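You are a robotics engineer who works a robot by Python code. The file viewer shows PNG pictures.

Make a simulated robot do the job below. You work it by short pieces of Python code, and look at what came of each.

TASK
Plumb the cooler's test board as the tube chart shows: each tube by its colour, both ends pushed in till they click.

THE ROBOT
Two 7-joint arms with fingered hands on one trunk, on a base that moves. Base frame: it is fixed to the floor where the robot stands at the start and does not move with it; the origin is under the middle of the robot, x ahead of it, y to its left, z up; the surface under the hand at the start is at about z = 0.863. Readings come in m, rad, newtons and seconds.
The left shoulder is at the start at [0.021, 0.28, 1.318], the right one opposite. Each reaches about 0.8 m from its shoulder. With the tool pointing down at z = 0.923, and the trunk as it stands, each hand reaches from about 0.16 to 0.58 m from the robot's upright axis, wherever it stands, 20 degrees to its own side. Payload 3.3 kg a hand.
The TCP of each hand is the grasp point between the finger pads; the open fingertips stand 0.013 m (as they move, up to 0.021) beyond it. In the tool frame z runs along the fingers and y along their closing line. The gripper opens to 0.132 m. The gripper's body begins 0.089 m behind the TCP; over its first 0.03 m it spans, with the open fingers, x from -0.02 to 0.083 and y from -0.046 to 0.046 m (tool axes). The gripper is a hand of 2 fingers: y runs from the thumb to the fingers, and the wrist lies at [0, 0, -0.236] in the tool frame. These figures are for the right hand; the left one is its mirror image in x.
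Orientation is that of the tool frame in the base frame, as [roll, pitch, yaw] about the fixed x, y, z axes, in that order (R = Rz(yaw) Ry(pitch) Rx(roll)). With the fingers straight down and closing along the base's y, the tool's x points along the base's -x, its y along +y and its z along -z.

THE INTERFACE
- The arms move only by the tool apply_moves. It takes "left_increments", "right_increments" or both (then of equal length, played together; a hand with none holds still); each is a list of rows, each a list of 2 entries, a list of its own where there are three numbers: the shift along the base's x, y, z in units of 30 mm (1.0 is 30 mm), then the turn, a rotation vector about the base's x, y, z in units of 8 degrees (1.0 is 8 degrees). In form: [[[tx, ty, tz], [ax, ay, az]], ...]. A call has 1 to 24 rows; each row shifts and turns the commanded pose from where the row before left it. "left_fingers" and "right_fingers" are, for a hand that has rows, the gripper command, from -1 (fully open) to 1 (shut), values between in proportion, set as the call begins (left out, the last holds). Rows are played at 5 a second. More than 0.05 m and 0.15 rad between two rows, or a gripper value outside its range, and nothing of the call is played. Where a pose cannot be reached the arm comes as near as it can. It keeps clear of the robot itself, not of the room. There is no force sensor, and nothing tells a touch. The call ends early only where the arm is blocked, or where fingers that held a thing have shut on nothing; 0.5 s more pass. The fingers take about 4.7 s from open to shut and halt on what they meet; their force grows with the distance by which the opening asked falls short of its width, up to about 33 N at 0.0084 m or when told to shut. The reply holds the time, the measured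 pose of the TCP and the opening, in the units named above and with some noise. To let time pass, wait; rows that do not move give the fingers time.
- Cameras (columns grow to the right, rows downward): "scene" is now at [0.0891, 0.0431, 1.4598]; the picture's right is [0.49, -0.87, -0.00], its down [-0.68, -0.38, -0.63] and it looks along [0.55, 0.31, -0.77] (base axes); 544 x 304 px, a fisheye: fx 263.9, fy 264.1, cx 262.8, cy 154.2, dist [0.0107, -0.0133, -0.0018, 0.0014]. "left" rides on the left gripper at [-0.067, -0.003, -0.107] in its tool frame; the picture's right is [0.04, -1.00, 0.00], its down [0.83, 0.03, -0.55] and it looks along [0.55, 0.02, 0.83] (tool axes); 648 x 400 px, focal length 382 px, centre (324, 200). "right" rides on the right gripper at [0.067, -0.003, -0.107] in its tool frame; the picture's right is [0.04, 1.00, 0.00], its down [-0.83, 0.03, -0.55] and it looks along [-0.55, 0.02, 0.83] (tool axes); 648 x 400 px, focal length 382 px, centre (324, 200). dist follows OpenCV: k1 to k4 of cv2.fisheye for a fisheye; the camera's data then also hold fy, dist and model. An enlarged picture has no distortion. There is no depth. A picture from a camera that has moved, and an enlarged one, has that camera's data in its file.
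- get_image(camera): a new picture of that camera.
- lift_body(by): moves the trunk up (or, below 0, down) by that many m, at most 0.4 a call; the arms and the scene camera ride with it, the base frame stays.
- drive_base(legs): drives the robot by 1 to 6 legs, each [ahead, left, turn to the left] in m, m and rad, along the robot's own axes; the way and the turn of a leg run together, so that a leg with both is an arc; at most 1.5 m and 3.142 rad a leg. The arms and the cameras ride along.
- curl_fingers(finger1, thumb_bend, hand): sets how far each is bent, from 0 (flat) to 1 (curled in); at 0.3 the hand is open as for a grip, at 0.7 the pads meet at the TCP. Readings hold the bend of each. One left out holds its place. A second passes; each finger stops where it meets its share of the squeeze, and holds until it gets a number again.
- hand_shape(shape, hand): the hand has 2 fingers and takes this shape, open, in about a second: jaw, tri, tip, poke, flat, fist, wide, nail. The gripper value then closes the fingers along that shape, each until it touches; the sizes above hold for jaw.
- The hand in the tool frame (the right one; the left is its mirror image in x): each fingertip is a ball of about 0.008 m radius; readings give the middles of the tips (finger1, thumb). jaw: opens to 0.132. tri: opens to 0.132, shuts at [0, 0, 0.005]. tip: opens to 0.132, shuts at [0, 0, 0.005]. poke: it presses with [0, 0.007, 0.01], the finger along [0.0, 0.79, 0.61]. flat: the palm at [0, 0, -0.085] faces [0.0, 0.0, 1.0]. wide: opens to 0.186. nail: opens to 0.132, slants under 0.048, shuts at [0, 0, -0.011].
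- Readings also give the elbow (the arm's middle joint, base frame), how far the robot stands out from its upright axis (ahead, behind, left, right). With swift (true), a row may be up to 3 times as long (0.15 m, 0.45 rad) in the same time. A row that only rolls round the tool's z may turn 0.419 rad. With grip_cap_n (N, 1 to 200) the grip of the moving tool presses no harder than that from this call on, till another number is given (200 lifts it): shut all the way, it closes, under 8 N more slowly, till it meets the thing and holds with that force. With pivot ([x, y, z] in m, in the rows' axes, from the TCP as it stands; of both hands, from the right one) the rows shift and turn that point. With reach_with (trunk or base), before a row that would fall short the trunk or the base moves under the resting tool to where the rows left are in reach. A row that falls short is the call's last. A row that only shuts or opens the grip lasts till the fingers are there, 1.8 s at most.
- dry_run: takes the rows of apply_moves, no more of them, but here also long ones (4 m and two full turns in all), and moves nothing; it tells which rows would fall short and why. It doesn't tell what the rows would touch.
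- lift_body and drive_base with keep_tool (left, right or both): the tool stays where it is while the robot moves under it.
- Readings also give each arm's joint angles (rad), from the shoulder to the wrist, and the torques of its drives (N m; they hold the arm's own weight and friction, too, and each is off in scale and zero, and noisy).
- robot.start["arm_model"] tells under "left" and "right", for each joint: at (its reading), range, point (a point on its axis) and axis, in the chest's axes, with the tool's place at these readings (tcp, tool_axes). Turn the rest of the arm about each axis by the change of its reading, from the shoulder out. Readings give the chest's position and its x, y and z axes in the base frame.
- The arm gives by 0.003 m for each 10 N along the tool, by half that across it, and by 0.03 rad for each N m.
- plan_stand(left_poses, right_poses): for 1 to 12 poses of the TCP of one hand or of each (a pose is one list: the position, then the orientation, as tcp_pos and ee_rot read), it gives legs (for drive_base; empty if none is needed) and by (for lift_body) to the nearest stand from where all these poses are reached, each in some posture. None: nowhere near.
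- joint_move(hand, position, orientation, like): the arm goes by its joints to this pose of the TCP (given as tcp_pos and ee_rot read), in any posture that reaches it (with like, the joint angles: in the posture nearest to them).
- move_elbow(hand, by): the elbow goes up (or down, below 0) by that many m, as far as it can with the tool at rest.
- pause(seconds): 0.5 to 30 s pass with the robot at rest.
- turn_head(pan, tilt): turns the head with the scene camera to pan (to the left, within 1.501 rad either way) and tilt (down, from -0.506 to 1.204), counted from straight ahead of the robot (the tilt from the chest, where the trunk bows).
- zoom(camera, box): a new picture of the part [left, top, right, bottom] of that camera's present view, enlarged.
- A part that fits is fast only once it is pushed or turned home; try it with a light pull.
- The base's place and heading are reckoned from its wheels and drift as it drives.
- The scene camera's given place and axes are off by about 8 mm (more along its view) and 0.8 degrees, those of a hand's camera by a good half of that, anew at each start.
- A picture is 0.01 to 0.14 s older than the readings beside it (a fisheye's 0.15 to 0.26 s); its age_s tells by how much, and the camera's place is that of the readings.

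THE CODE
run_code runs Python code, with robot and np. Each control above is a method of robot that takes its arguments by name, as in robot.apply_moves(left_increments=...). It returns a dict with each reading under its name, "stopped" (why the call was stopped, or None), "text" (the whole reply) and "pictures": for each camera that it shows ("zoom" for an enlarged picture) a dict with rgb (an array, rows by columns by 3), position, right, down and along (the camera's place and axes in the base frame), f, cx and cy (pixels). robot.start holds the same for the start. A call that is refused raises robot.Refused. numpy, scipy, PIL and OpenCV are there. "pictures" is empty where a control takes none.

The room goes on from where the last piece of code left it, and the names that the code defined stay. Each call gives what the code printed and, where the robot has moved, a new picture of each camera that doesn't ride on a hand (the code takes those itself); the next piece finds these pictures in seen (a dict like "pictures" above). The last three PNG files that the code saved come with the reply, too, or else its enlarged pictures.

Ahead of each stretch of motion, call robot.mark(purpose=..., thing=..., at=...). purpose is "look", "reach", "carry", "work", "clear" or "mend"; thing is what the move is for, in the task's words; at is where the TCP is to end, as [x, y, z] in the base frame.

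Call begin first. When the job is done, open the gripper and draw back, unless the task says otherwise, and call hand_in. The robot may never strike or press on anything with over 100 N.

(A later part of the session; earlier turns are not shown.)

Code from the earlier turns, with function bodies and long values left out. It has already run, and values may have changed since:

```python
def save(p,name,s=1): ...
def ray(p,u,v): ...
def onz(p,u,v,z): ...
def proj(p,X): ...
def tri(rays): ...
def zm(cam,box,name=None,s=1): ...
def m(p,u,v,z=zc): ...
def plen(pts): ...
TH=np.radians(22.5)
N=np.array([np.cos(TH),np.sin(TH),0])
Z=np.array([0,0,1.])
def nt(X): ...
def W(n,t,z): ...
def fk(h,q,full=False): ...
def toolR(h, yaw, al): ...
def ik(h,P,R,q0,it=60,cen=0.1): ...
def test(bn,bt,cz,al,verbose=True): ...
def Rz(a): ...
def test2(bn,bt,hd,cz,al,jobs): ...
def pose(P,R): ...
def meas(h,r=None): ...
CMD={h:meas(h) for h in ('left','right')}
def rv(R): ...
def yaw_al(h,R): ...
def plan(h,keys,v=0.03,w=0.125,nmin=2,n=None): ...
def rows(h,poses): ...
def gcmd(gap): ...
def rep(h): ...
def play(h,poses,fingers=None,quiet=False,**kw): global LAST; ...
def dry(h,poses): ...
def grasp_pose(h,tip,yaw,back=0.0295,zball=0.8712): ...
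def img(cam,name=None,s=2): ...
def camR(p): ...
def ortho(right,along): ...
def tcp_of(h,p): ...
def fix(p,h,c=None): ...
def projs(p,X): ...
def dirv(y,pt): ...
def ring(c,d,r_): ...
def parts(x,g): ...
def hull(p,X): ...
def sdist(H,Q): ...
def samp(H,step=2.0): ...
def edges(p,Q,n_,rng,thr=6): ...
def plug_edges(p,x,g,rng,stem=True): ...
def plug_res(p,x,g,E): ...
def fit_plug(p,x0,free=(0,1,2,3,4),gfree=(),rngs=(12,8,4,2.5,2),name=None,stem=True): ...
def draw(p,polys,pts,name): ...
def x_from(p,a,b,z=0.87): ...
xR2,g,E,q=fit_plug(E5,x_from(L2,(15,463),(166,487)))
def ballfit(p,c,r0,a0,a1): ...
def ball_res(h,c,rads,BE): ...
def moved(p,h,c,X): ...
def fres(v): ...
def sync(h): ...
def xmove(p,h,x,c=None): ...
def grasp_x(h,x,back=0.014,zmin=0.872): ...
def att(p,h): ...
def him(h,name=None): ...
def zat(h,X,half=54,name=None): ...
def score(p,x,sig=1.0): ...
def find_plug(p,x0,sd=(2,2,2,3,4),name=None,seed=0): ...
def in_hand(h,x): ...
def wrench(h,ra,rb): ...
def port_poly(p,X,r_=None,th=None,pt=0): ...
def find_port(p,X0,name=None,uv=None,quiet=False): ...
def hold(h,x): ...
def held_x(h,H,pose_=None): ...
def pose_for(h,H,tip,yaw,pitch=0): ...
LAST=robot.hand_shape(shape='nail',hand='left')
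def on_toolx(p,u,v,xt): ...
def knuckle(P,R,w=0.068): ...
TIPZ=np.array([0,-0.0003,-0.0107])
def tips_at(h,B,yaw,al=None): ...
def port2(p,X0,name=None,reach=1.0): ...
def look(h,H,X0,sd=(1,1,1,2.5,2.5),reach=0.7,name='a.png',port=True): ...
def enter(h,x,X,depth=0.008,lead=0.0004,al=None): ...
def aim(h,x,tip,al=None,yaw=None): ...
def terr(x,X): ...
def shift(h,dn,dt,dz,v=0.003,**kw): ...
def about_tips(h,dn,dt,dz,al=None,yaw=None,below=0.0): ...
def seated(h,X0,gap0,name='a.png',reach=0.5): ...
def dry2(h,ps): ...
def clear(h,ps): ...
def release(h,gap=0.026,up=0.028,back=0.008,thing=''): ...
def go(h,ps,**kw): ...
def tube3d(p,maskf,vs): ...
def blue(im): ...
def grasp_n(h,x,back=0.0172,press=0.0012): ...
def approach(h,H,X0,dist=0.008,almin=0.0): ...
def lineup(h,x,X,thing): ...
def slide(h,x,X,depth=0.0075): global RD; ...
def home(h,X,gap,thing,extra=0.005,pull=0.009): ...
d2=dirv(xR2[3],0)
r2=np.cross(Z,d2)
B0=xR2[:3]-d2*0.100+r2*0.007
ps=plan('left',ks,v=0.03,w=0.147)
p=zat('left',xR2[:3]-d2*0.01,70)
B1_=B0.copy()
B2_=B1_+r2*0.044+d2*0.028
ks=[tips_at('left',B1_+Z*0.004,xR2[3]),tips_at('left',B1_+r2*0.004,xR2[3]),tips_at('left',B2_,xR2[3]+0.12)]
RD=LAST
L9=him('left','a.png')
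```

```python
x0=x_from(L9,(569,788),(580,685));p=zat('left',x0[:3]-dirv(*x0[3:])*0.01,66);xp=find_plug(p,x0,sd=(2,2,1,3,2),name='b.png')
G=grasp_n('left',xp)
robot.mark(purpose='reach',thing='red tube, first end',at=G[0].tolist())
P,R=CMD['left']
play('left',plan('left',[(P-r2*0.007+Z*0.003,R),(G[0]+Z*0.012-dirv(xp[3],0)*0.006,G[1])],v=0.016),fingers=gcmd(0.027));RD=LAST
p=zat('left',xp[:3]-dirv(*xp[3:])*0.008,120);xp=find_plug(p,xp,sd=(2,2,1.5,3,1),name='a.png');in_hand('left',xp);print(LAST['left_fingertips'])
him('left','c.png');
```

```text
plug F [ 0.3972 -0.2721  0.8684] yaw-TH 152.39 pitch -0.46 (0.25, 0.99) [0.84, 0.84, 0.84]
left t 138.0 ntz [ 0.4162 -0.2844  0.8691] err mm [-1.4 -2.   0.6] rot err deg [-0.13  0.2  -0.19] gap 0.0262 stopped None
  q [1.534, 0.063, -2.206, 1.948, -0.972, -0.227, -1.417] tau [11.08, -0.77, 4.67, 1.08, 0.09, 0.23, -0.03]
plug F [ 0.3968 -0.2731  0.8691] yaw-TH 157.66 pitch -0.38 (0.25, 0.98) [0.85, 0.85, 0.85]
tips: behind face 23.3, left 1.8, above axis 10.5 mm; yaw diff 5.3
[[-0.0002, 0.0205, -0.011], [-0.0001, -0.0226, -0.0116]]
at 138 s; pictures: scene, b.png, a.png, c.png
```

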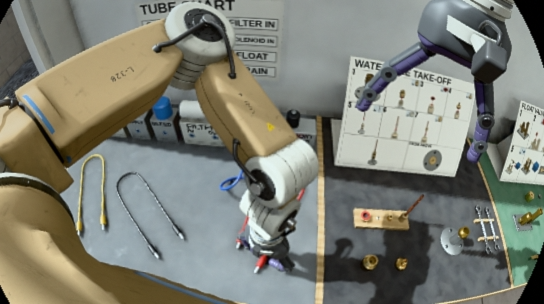

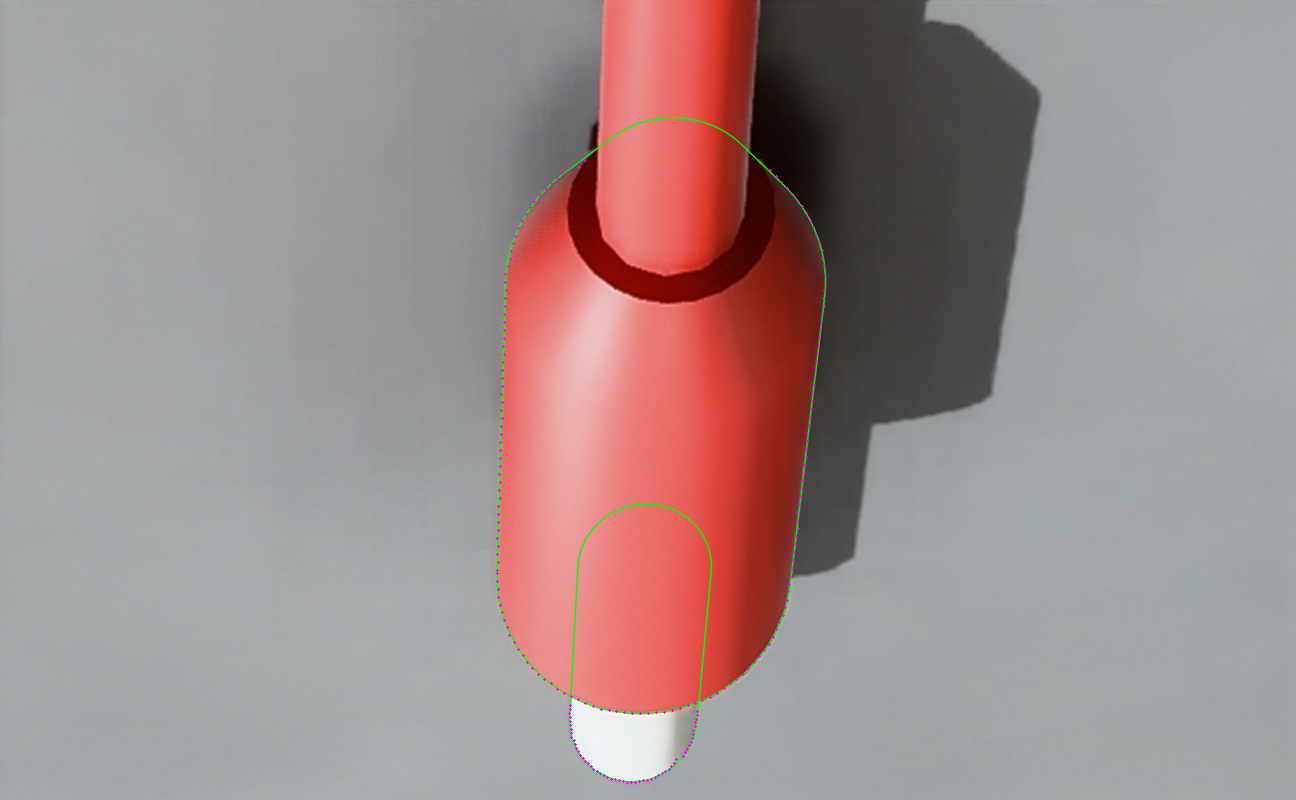

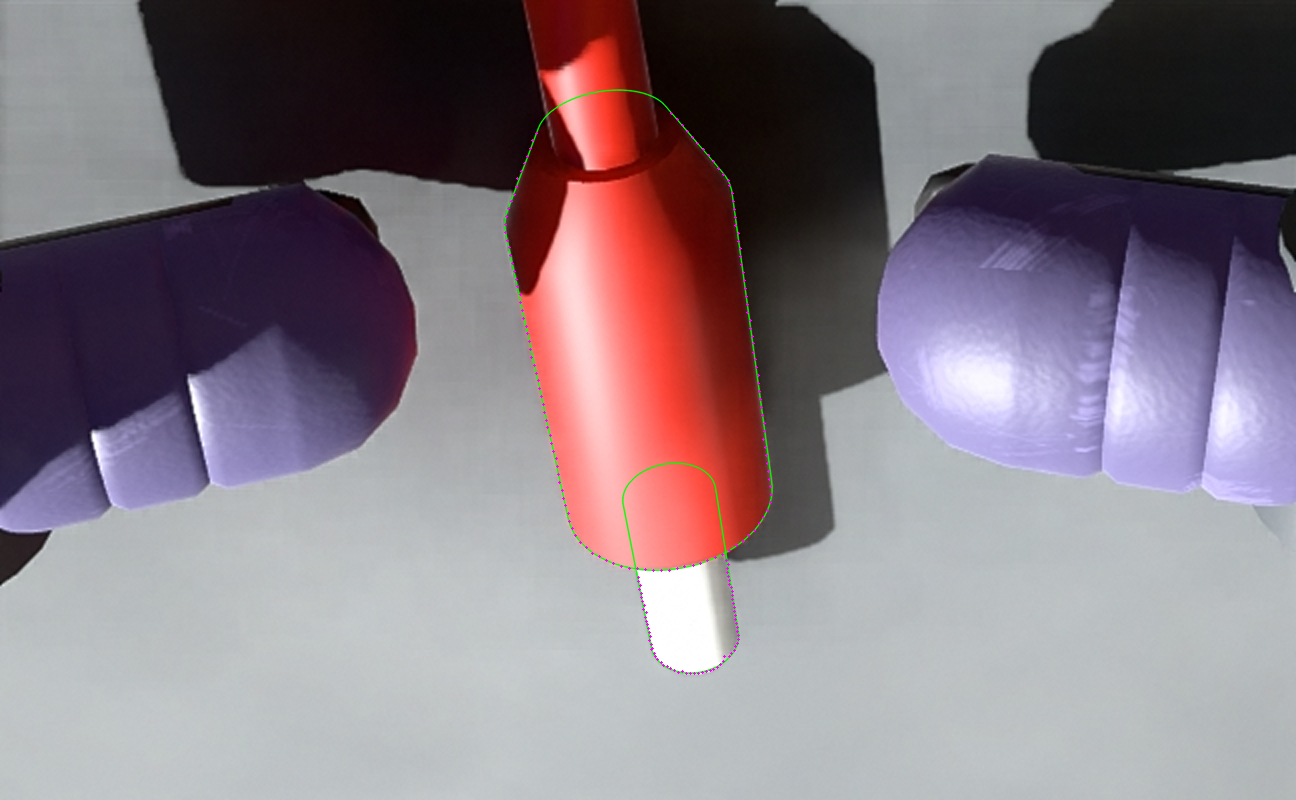

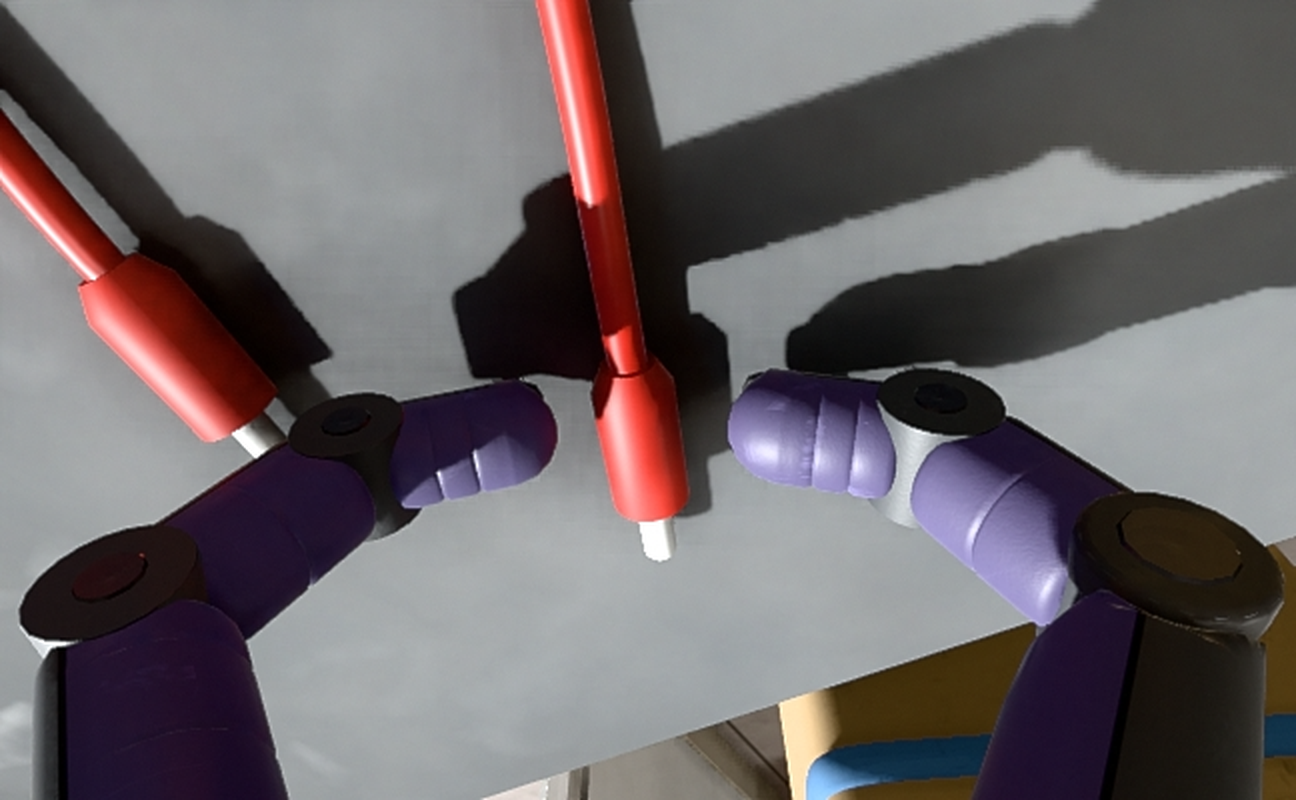

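```python
def pick(h,xp,thing,press=0.0018,back=0.018,cap=20):
    global RD
    G=grasp_n(h,xp,back=back,press=press);RD=LAST
    robot.mark(purpose='reach',thing=thing,at=G[0].tolist())
    dz=CMD[h][0][2]-G[0][2]
    ks=[(G[0]+Z*min(0.012,dz*0.4),G[1]),G]
    play(h,plan(h,ks,v=0.011));print('force',wrench(h,RD,LAST),LAST[h+'_fingertips'])
    p=zat(h,xp[:3]-dirv(*xp[3:])*0.008,120);x0=xp.copy();x0[2]-=0.002;x=find_plug(p,x0,sd=(1.2,1.2,1,1,1),name='a.png');in_hand(h,x)
    B=CMD[h][0]+CMD[h][1]@TIPZ;bk=(x[:3]-B)@dirv(x[3],0);lat=(x[:3]-B)@np.cross(Z,dirv(x[3],0))
    if not(0.0145<bk<0.0215 and abs(lat)<0.004) or LAST['stopped']:print('NOT CLOSED');return x,None
    play(h,[CMD[h]]*3,fingers=1,grip_cap_n=cap)
    x,_=look(h,hold(h,x),x[:3],port=False,name='b.png');return x,hold(h,x)
x,H=pick('left',xp,'red tube, first end')
```

```text
left t 139.1 ntz [ 0.4113 -0.2816  0.858 ] err mm [-1.9 -2.1  1.4] rot err deg [-0.13  0.37 -0.36] gap 0.0279 stopped None
  q [1.497, 0.073, -2.211, 1.937, -0.969, -0.258, -1.344] tau [10.14, -0.09, 3.52, 0.99, 0.06, 0.06, 0.05]
force [-0.4  0.1  5.6] [[0.0003, 0.0208, -0.0116], [-0.0001, -0.0226, -0.0116]]
plug F [ 0.397  -0.2736  0.8671] yaw-TH 157.69 pitch -0.6 (0.25, 0.95) [0.87, 0.87, 0.87]
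tips: behind face 17.6, left 0.3, above axis 1.0 mm; yaw diff 0.0
left t 141.0 ntz [ 0.4125 -0.2804  0.8579] err mm [-0.7 -0.9  1.3] rot err deg [-0.13  0.37 -0.36] gap 0.01 stopped None
  q [1.496, 0.073, -2.211, 1.936, -0.967, -0.258, -1.346] tau [10.87, -0.24, 3.68, 1.63, -0.2, 0.22, 0.04]
raw off [-1.2 -0.8  1.7] [-0.28  0.4  -0.26] [[0.0003, 0.0111, -0.0132], [-0.0007, -0.0129, -0.0135]]
plug F [ 0.3962 -0.2749  0.8679] yaw 158.35 pitch -0.47 (0.27, 0.94) 0.67
tips: behind face 18.2, left -1.0, above axis 1.9 mm; yaw diff 0.7
tip - port mm [-14.74   4.23   0.71]
at 141 s; pictures: scene, a.png, b.png
```

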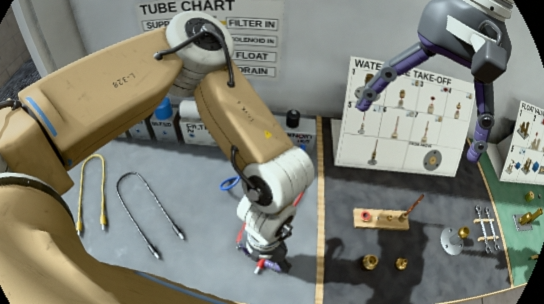

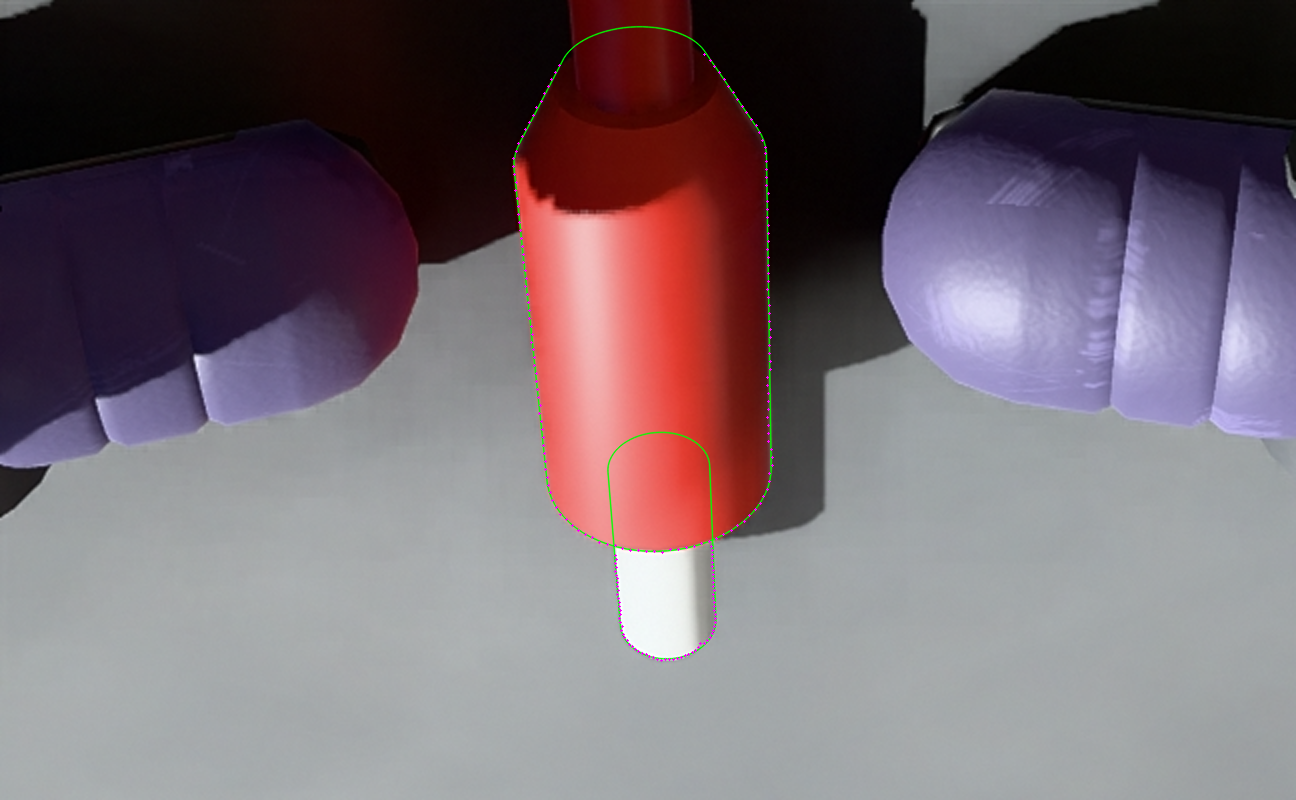

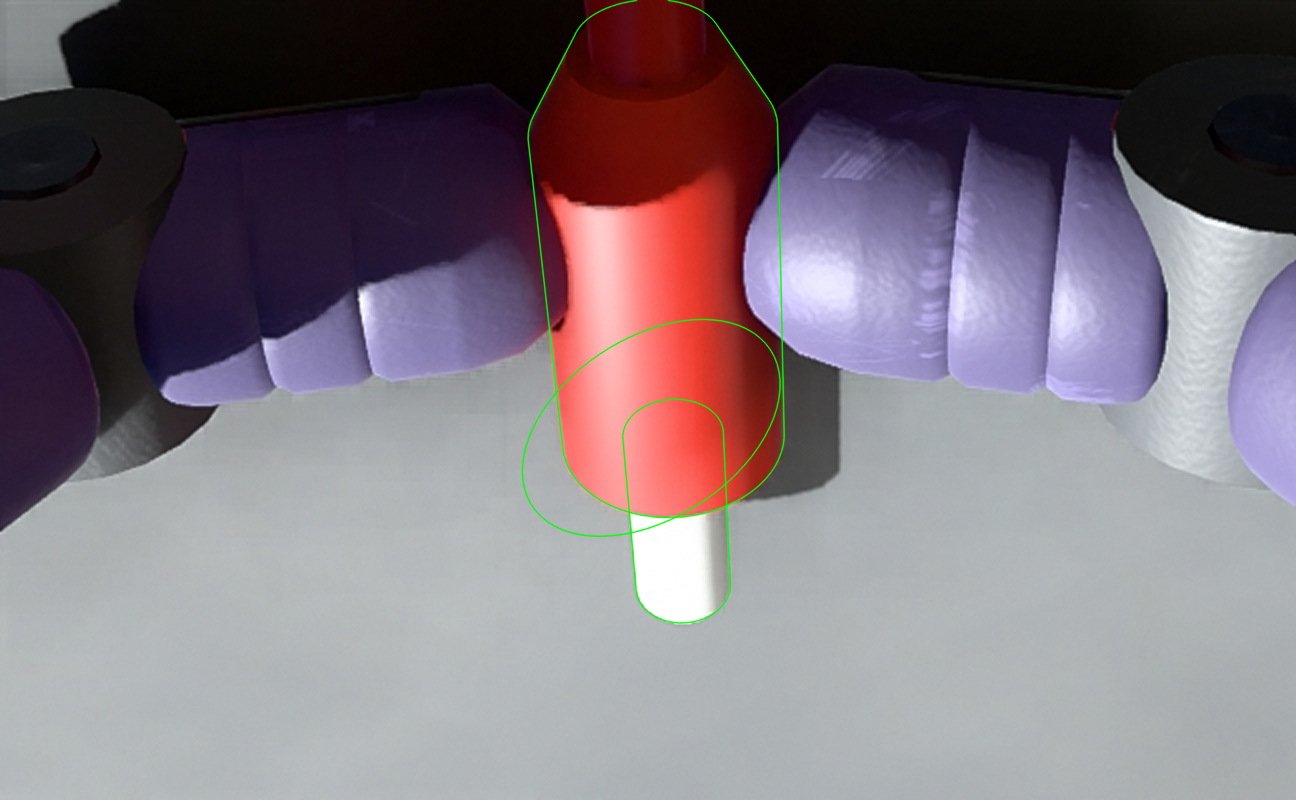

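```python
X0=W(0.7298,-0.1055,0.9025)
rad=np.radians
ks=[tips_at('left',W(0.400,-0.285,0.890),TH-rad(195),rad(6)),tips_at('left',W(0.375,-0.335,0.905),TH-rad(135),rad(8)),tips_at('left',W(0.45,-0.37,0.912),TH-rad(80),rad(8)),tips_at('left',W(0.60,-0.34,0.95),TH-rad(20),rad(15))]
ks2=[tips_at('left',W(0.662,-0.21,0.965),TH+rad(10),rad(15)),tips_at('left',W(0.672,-0.113,0.93),TH+rad(3),rad(6)),approach('left',H,X0)]
ps=plan('left',ks,v=0.03,w=0.147);print(len(ps),clear('left',ps));dry2('left',ps)
```

```text
24 [235 242 246 251 254 259 265 273 281 288 283 270 256 242 228 214 201 187 172 160 145 129 114 106]
24 every row is in reach
left fingertips at the last pose, as now bent (base frame): [[0.684, -0.097, 0.953], [0.683, -0.073, 0.953]]
at 141 s; pictures: scene
```

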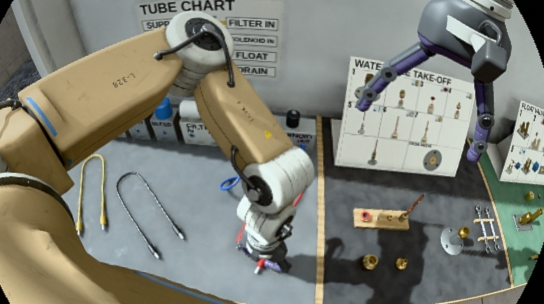

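```python
ks=[tips_at('left',W(0.400,-0.285,0.888),TH-rad(195),rad(5)),tips_at('left',W(0.375,-0.33,0.897),TH-rad(135),rad(7)),tips_at('left',W(0.45,-0.36,0.902),TH-rad(80),rad(8)),tips_at('left',W(0.60,-0.325,0.94),TH-rad(20),rad(13))]
ps=plan('left',ks,v=0.03,w=0.147)
robot.mark(purpose='carry',thing='red tube end to FILTER OUT',at=ks2[-1][0].tolist())
go('left',ps)
SZ=zm('scene',[190,130,340,280],'b.png',2);him('left','c.png')
if not LAST['stopped']:
    x,_=look('left',H,X0,port=False);H=hold('left',x);print(np.degrees(yaw_al('left',CMD['left'][1])))
```

```text
left t 146.3 ntz [ 0.6016 -0.3272  0.9318] err mm [-0.6 -1.1  2.2] rot err deg [-0.02 -0.31  0.1 ] gap 0.009 stopped None
  q [1.489, 0.272, -1.805, 1.571, -1.26, -0.312, 1.333] tau [13.27, -0.46, 5.13, 0.2, -0.11, -0.16, 0.06]
raw off [-1.6 -0.4  1.3] [ 0.13 -0.31  0.05] [[0.0, 0.0115, -0.0122], [-0.0005, -0.0131, -0.0121]]
plug F [ 0.6171 -0.3298  0.9433] yaw -19.9 pitch 10.03 (0.26, 0.94) 0.73
tips: behind face 18.4, left -0.9, above axis 1.3 mm; yaw diff 0.1
tip - port mm [ -98.78 -229.29   43.41]
[ 2.5 13. ]
at 146 s; pictures: scene, b.png, c.png, a.png
```

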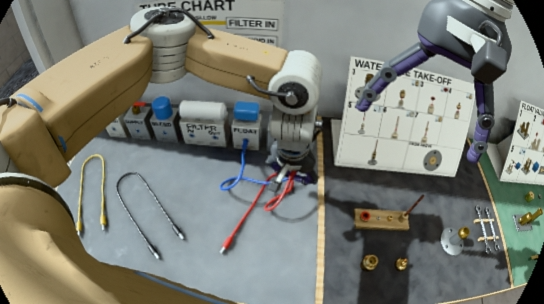

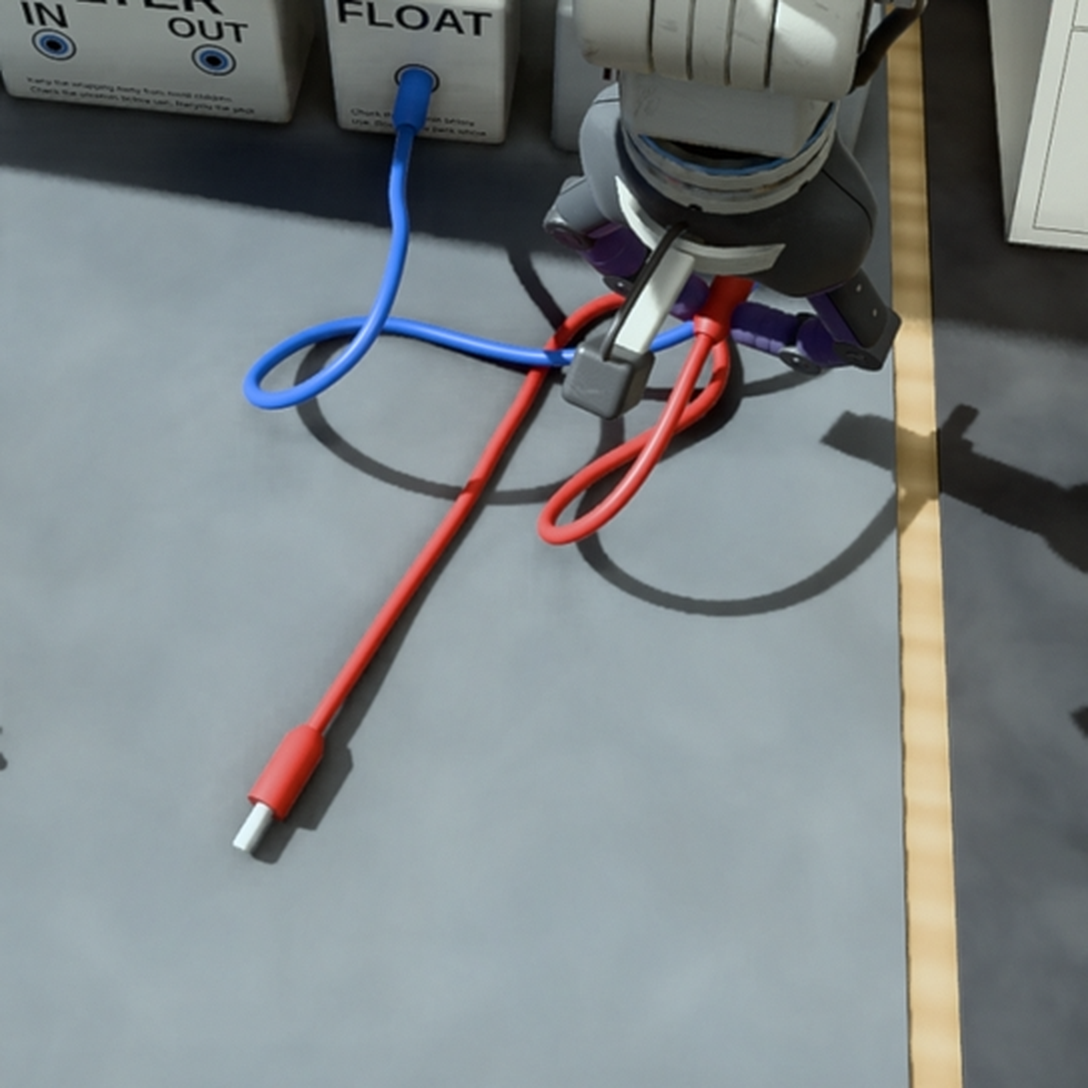

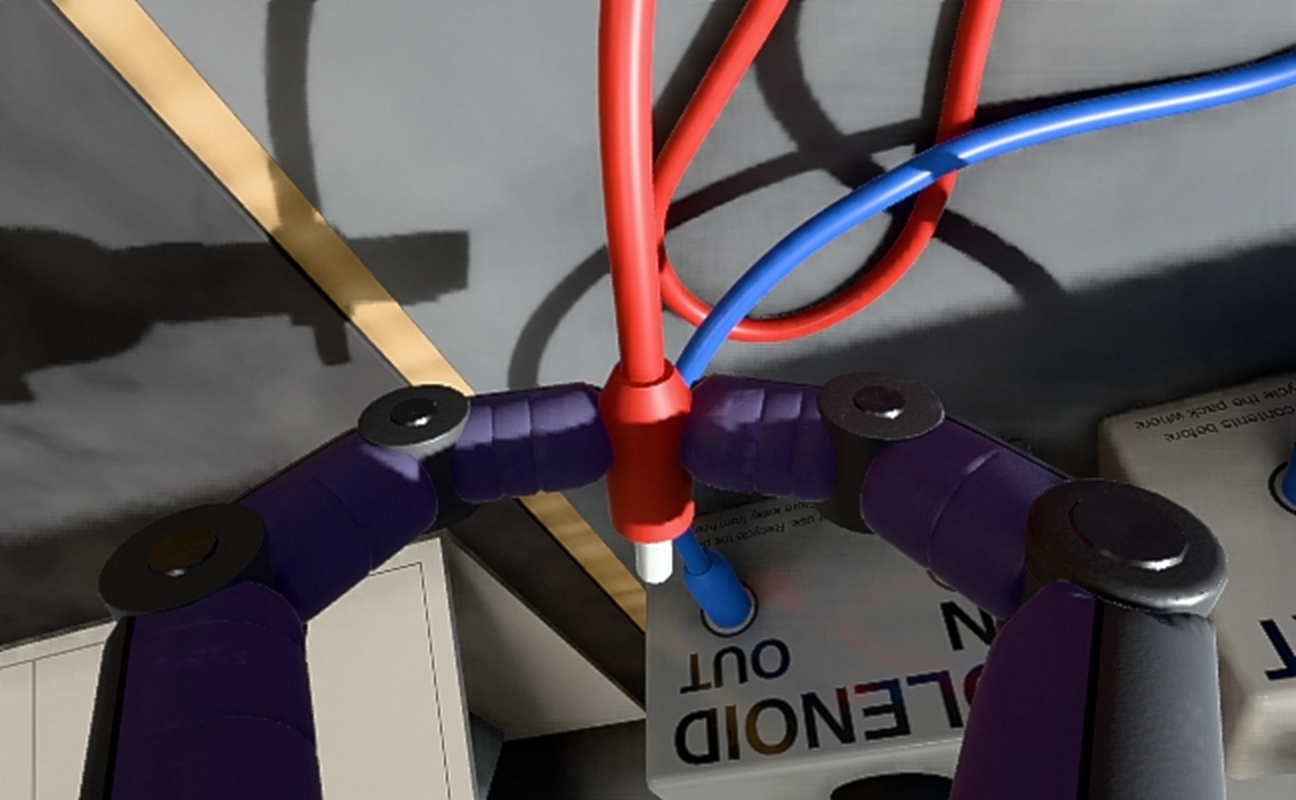

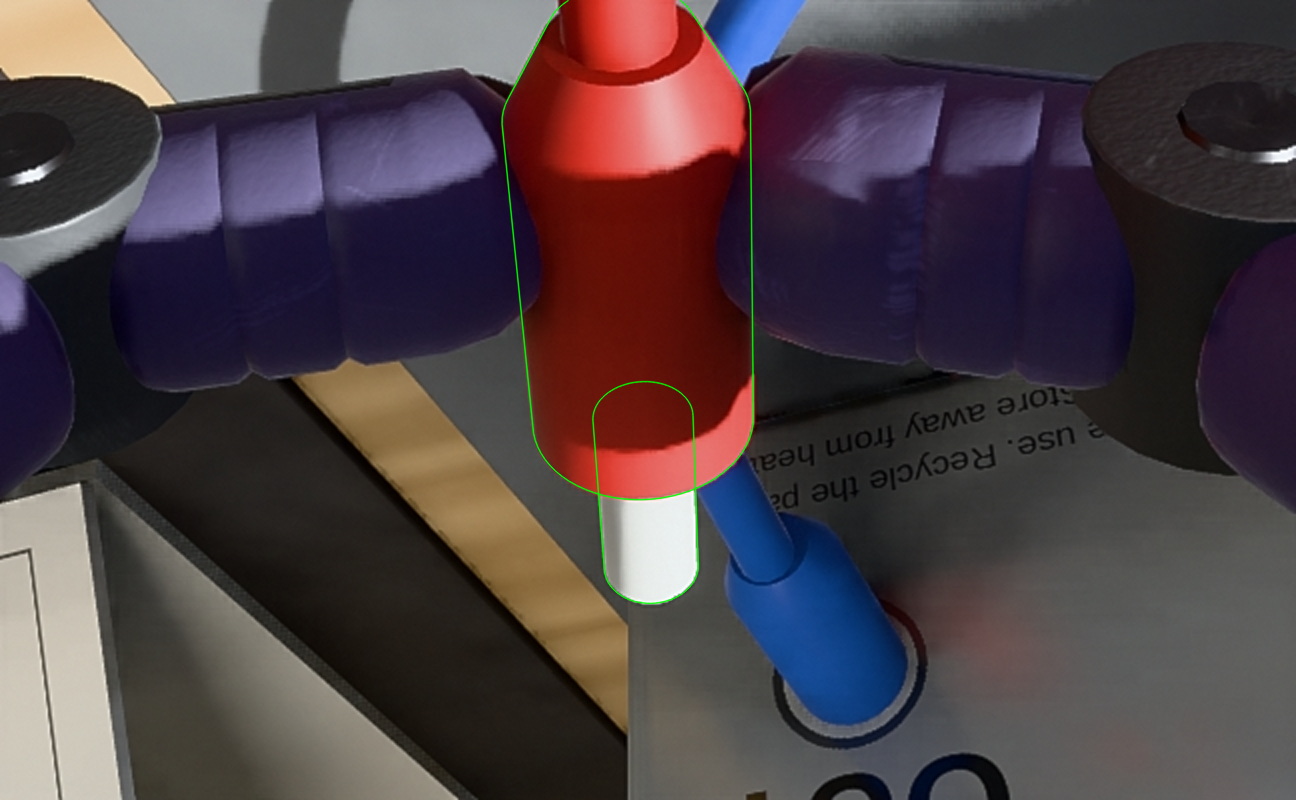

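```python
X0=W(0.730,-0.281,0.9025)
k=approach('left',H,X0,almin=rad(4))
ps=plan('left',[tips_at('left',W(0.665,-0.287,0.918),TH-rad(3),rad(7)),k],v=0.018,w=0.1);print(clear('left',ps))
robot.mark(purpose='carry',thing='red tube end to SOLENOID IN',at=k[0].tolist())
go('left',ps)
if not LAST['stopped']:
    x,X=look('left',H,X0);H=hold('left',x)
    if OK:
        x,X,ok=lineup('left',x,X,'push red tube end into SOLENOID IN')
        if ok:x,X=slide('left',x,X)
```

```text
[102  94  83  72  59  47  35  28]
left t 149.2 ntz [ 0.6894 -0.2847  0.8917] err mm [-0.3 -1.9  0.6] rot err deg [ 0.21 -0.24 -0.4 ] gap 0.0089 stopped None
  q [1.415, 0.176, -1.857, 0.819, -1.199, 0.023, 1.077] tau [14.97, 0.16, 3.94, -0.45, 0.18, -0.08, 0.04]
raw off [-1.8  0.1 -0.2] [ 0.36 -0.19 -0.4 ] [[0.0, 0.0115, -0.0122], [-0.0005, -0.0131, -0.0121]]
plug F [ 0.7072 -0.2809  0.9011] yaw 0.64 pitch -0.62 (0.29, 0.89) 0.68
tips: behind face 18.6, left -0.9, above axis 1.9 mm; yaw diff 0.4
port [ 0.7304 -0.2791  0.9026] n 64 res 0.33 dist 0.1478
tip - port mm [-8.2  -1.65 -1.72]
left t 151.2 ntz [ 0.6946 -0.2824  0.8911] err mm [-0.9 -1.4 -1.3] rot err deg [ 0.32  0.03 -0.11] gap 0.0085 stopped None
  q [1.417, 0.178, -1.862, 0.806, -1.194, 0.026, 1.063] tau [15.16, 0.22, 3.71, -0.08, 0.2, -0.04, 0.03]
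raw off [-0.8  0.4  0.8] [ 0.45 -0.04 -0.  ] [[0.0, 0.0115, -0.0122], [-0.0005, -0.0131, -0.0121]]
plug F [ 0.7122 -0.2793  0.9029] yaw 0.32 pitch -1.64 (0.25, 0.92) 0.7
tips: behind face 18.0, left -0.7, above axis 1.2 mm; yaw diff 0.5
port [ 0.7309 -0.28    0.9028] n 63 res 0.21 dist 0.1446
tip - port mm [-3.63  0.7  -0.39]
left t 154.0 ntz [ 0.7068 -0.2831  0.8933] err mm [ 0.1 -1.4  1.2] rot err deg [ 0.32  0.15 -0.11] gap 0.0084 stopped None
  q [1.414, 0.115, -1.904, 0.654, -1.182, 0.101, 0.993] tau [16.45, 0.0, 3.22, -1.11, 0.74, -0.36, 0.03]
force [-2.4  0.5 -0.2]
port [ 0.7307 -0.2797  0.9025] n 50 res 0.26 dist 0.136
GAP mm 7.1
tips: behind face 18.2, left -1.0, above axis 1.9 mm; yaw diff 0.4
at 154 s; pictures: scene, a.png, b.png, c.png
```

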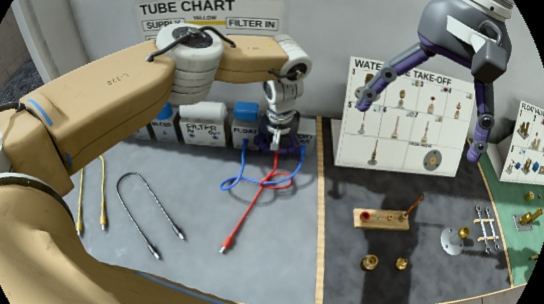

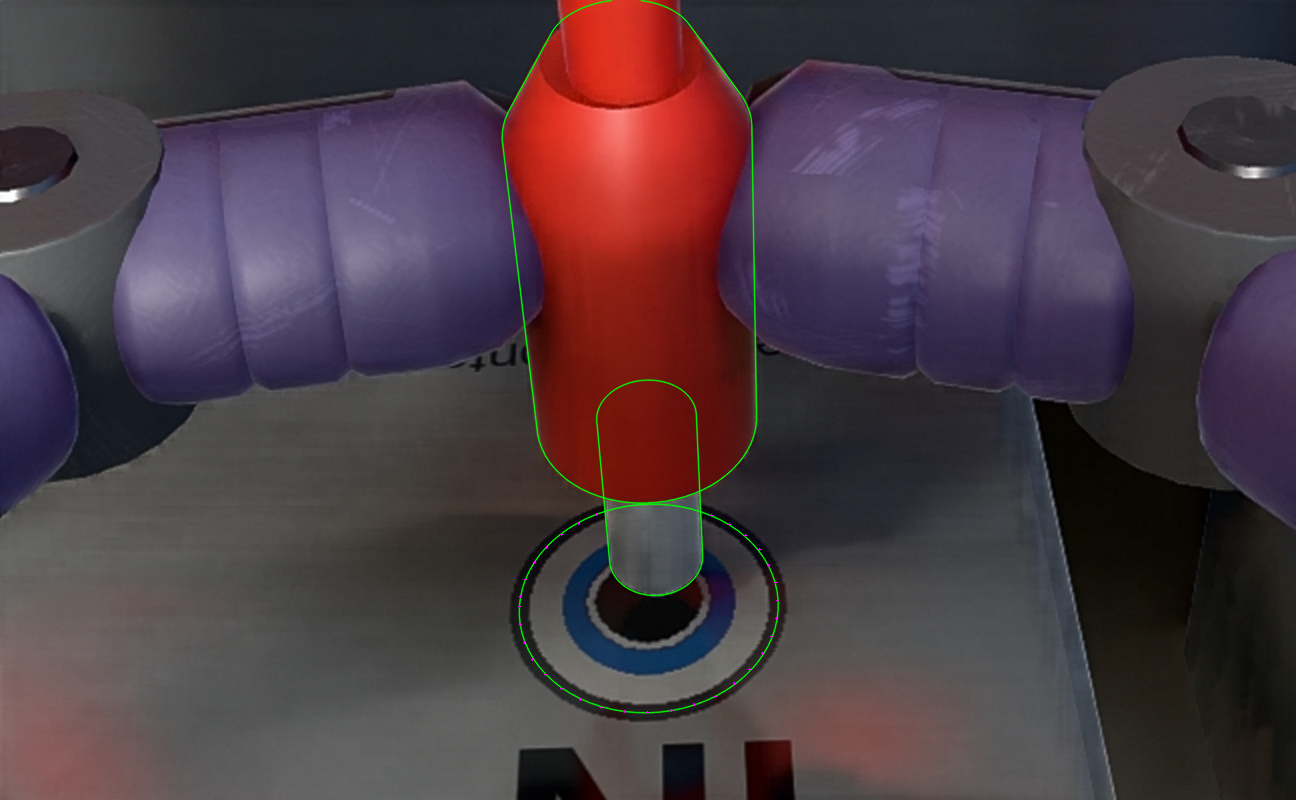

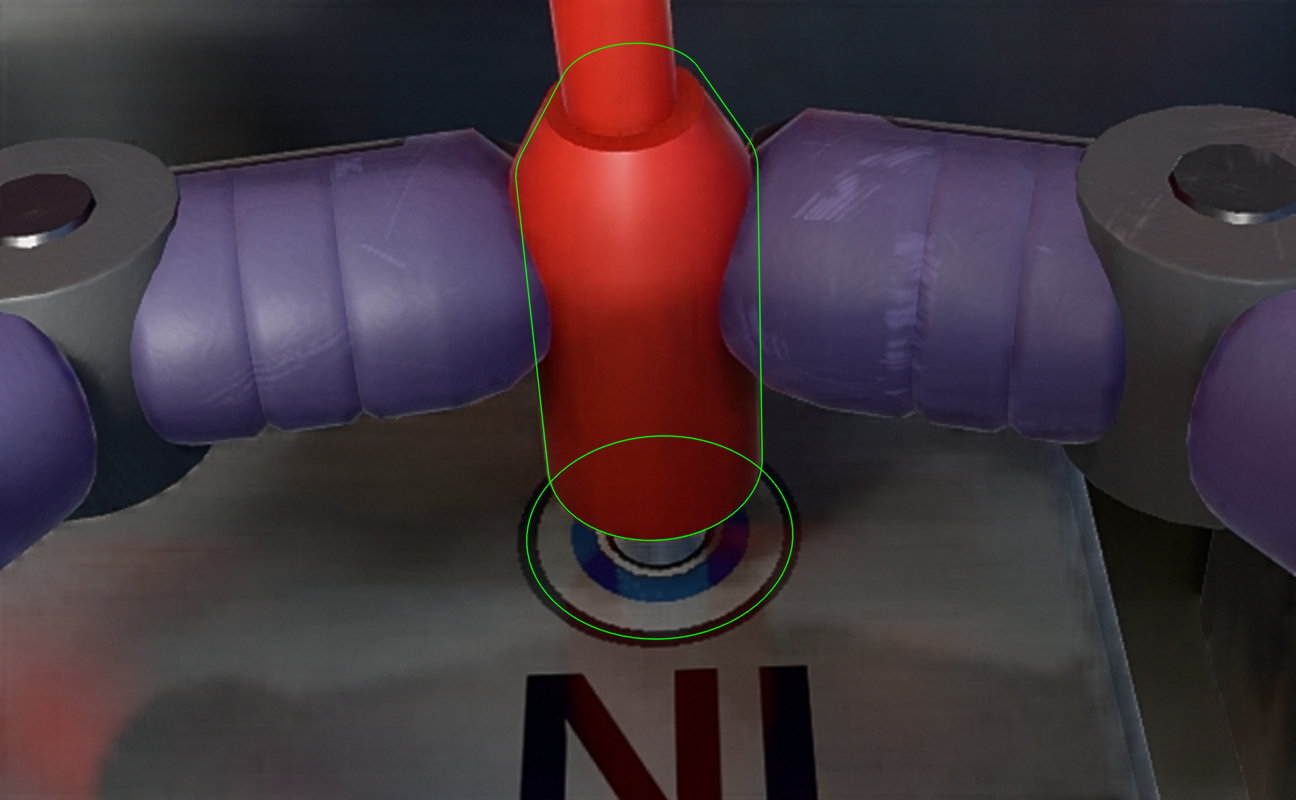

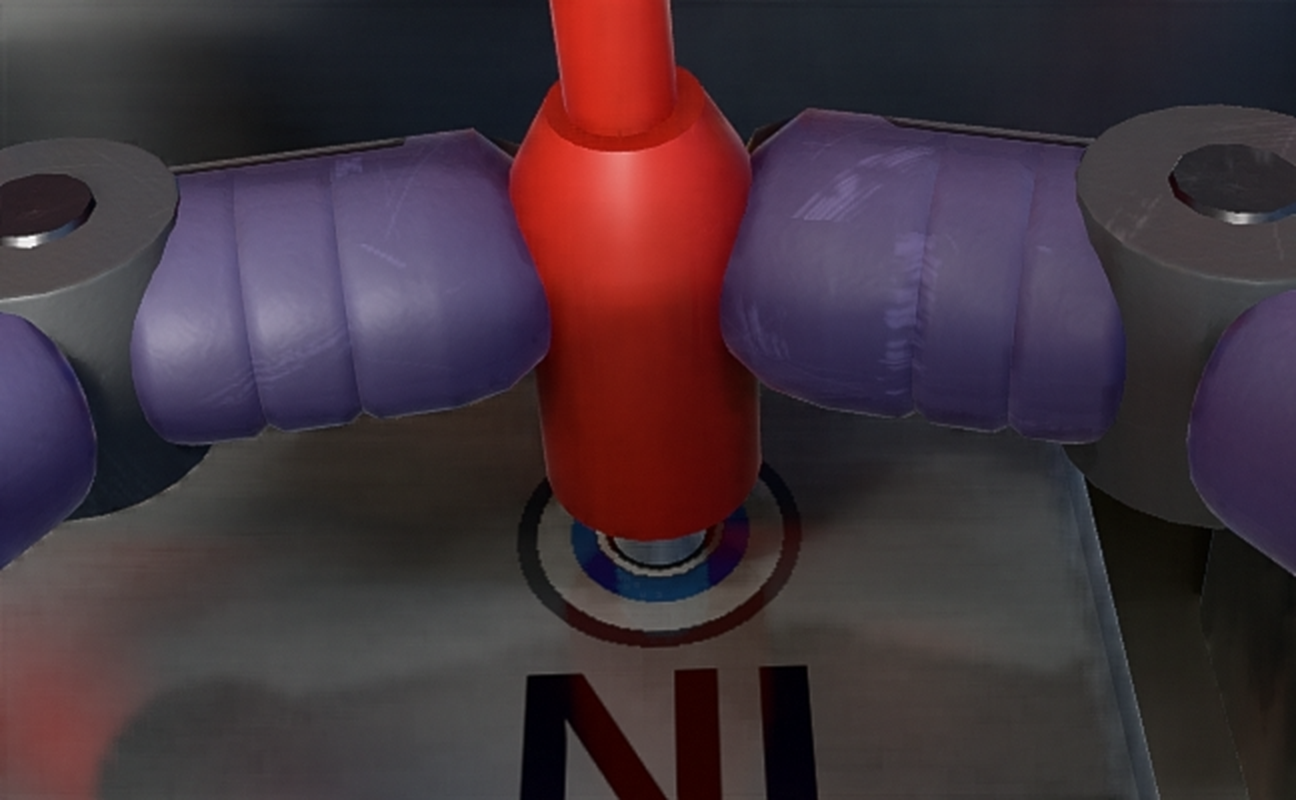

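```python
def home(h,X,gap,thing,extra=0.0052,pull=0.009,dal=0.0):
    robot.mark(purpose='work',thing='push '+thing+' home',at=(CMD[h][0]+N*gap).tolist())
    k=about_tips(h,gap+extra,0,0,al=yaw_al(h,CMD[h][1])[1]+rad(dal))
    play(h,plan(h,[k],v=0.003),fingers=1,grip_cap_n=30);print('PUSH force',wrench(h,RD,LAST),LAST[h+'_fingertips'])
    x,X=seated(h,X+N*(extra-0.001),0.001,name='a.png')
    if GAP<0.0007 and not LAST['stopped']:
        robot.mark(purpose='work',thing='light pull on '+thing,at=(CMD[h][0]-N*pull).tolist())
        shift(h,-pull,0,0,v=0.004);print('PULL force',wrench(h,RD,LAST))
        x,X=seated(h,X-N*(pull-0.001),0.001,name='a.png')
    return x,X
x,X=home('left',X,GAP,'red tube end in SOLENOID IN',dal=2)
SZ=zm('scene',[190,130,340,280],'b.png',2)
```

```text
left t 155.5 ntz [ 0.7145 -0.2838  0.8926] err mm [-4.9 -2.1  0.4] rot err deg [ 0.32  0.37 -0.21] gap 0.0077 stopped None
  q [1.407, 0.105, -1.916, 0.623, -1.157, 0.093, 0.979] tau [20.56, 1.01, 2.75, -3.49, 2.98, -1.8, -0.06]
PUSH force [-11.9   2.9   0.1] [[0.0, 0.0115, -0.0122], [0.0001, -0.0128, -0.0122]]
port [ 0.7353 -0.2797  0.9033] n 47 res 0.19 dist 0.1301
GAP mm 0.1
tips: behind face 17.2, left -1.3, above axis 1.2 mm; yaw diff 0.4
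left t 156.5 ntz [ 0.7136 -0.2826  0.8926] err mm [ 3.2 -0.9  0.4] rot err deg [ 0.2  -0.09 -0.11] gap 0.0074 stopped None
  q [1.415, 0.157, -1.878, 0.738, -1.166, 0.026, 1.025] tau [14.19, -1.5, 4.19, 1.4, -1.09, 1.23, 0.02]
PULL force [ 7.3 -0.8 -3.9]
port [ 0.7273 -0.2802  0.9024] n 49 res 0.19 dist 0.1315
GAP mm -0.2
tips: behind face 18.6, left -0.6, above axis 1.8 mm; yaw diff 0.4
at 157 s; pictures: scene, a.png, c.png, b.png
```

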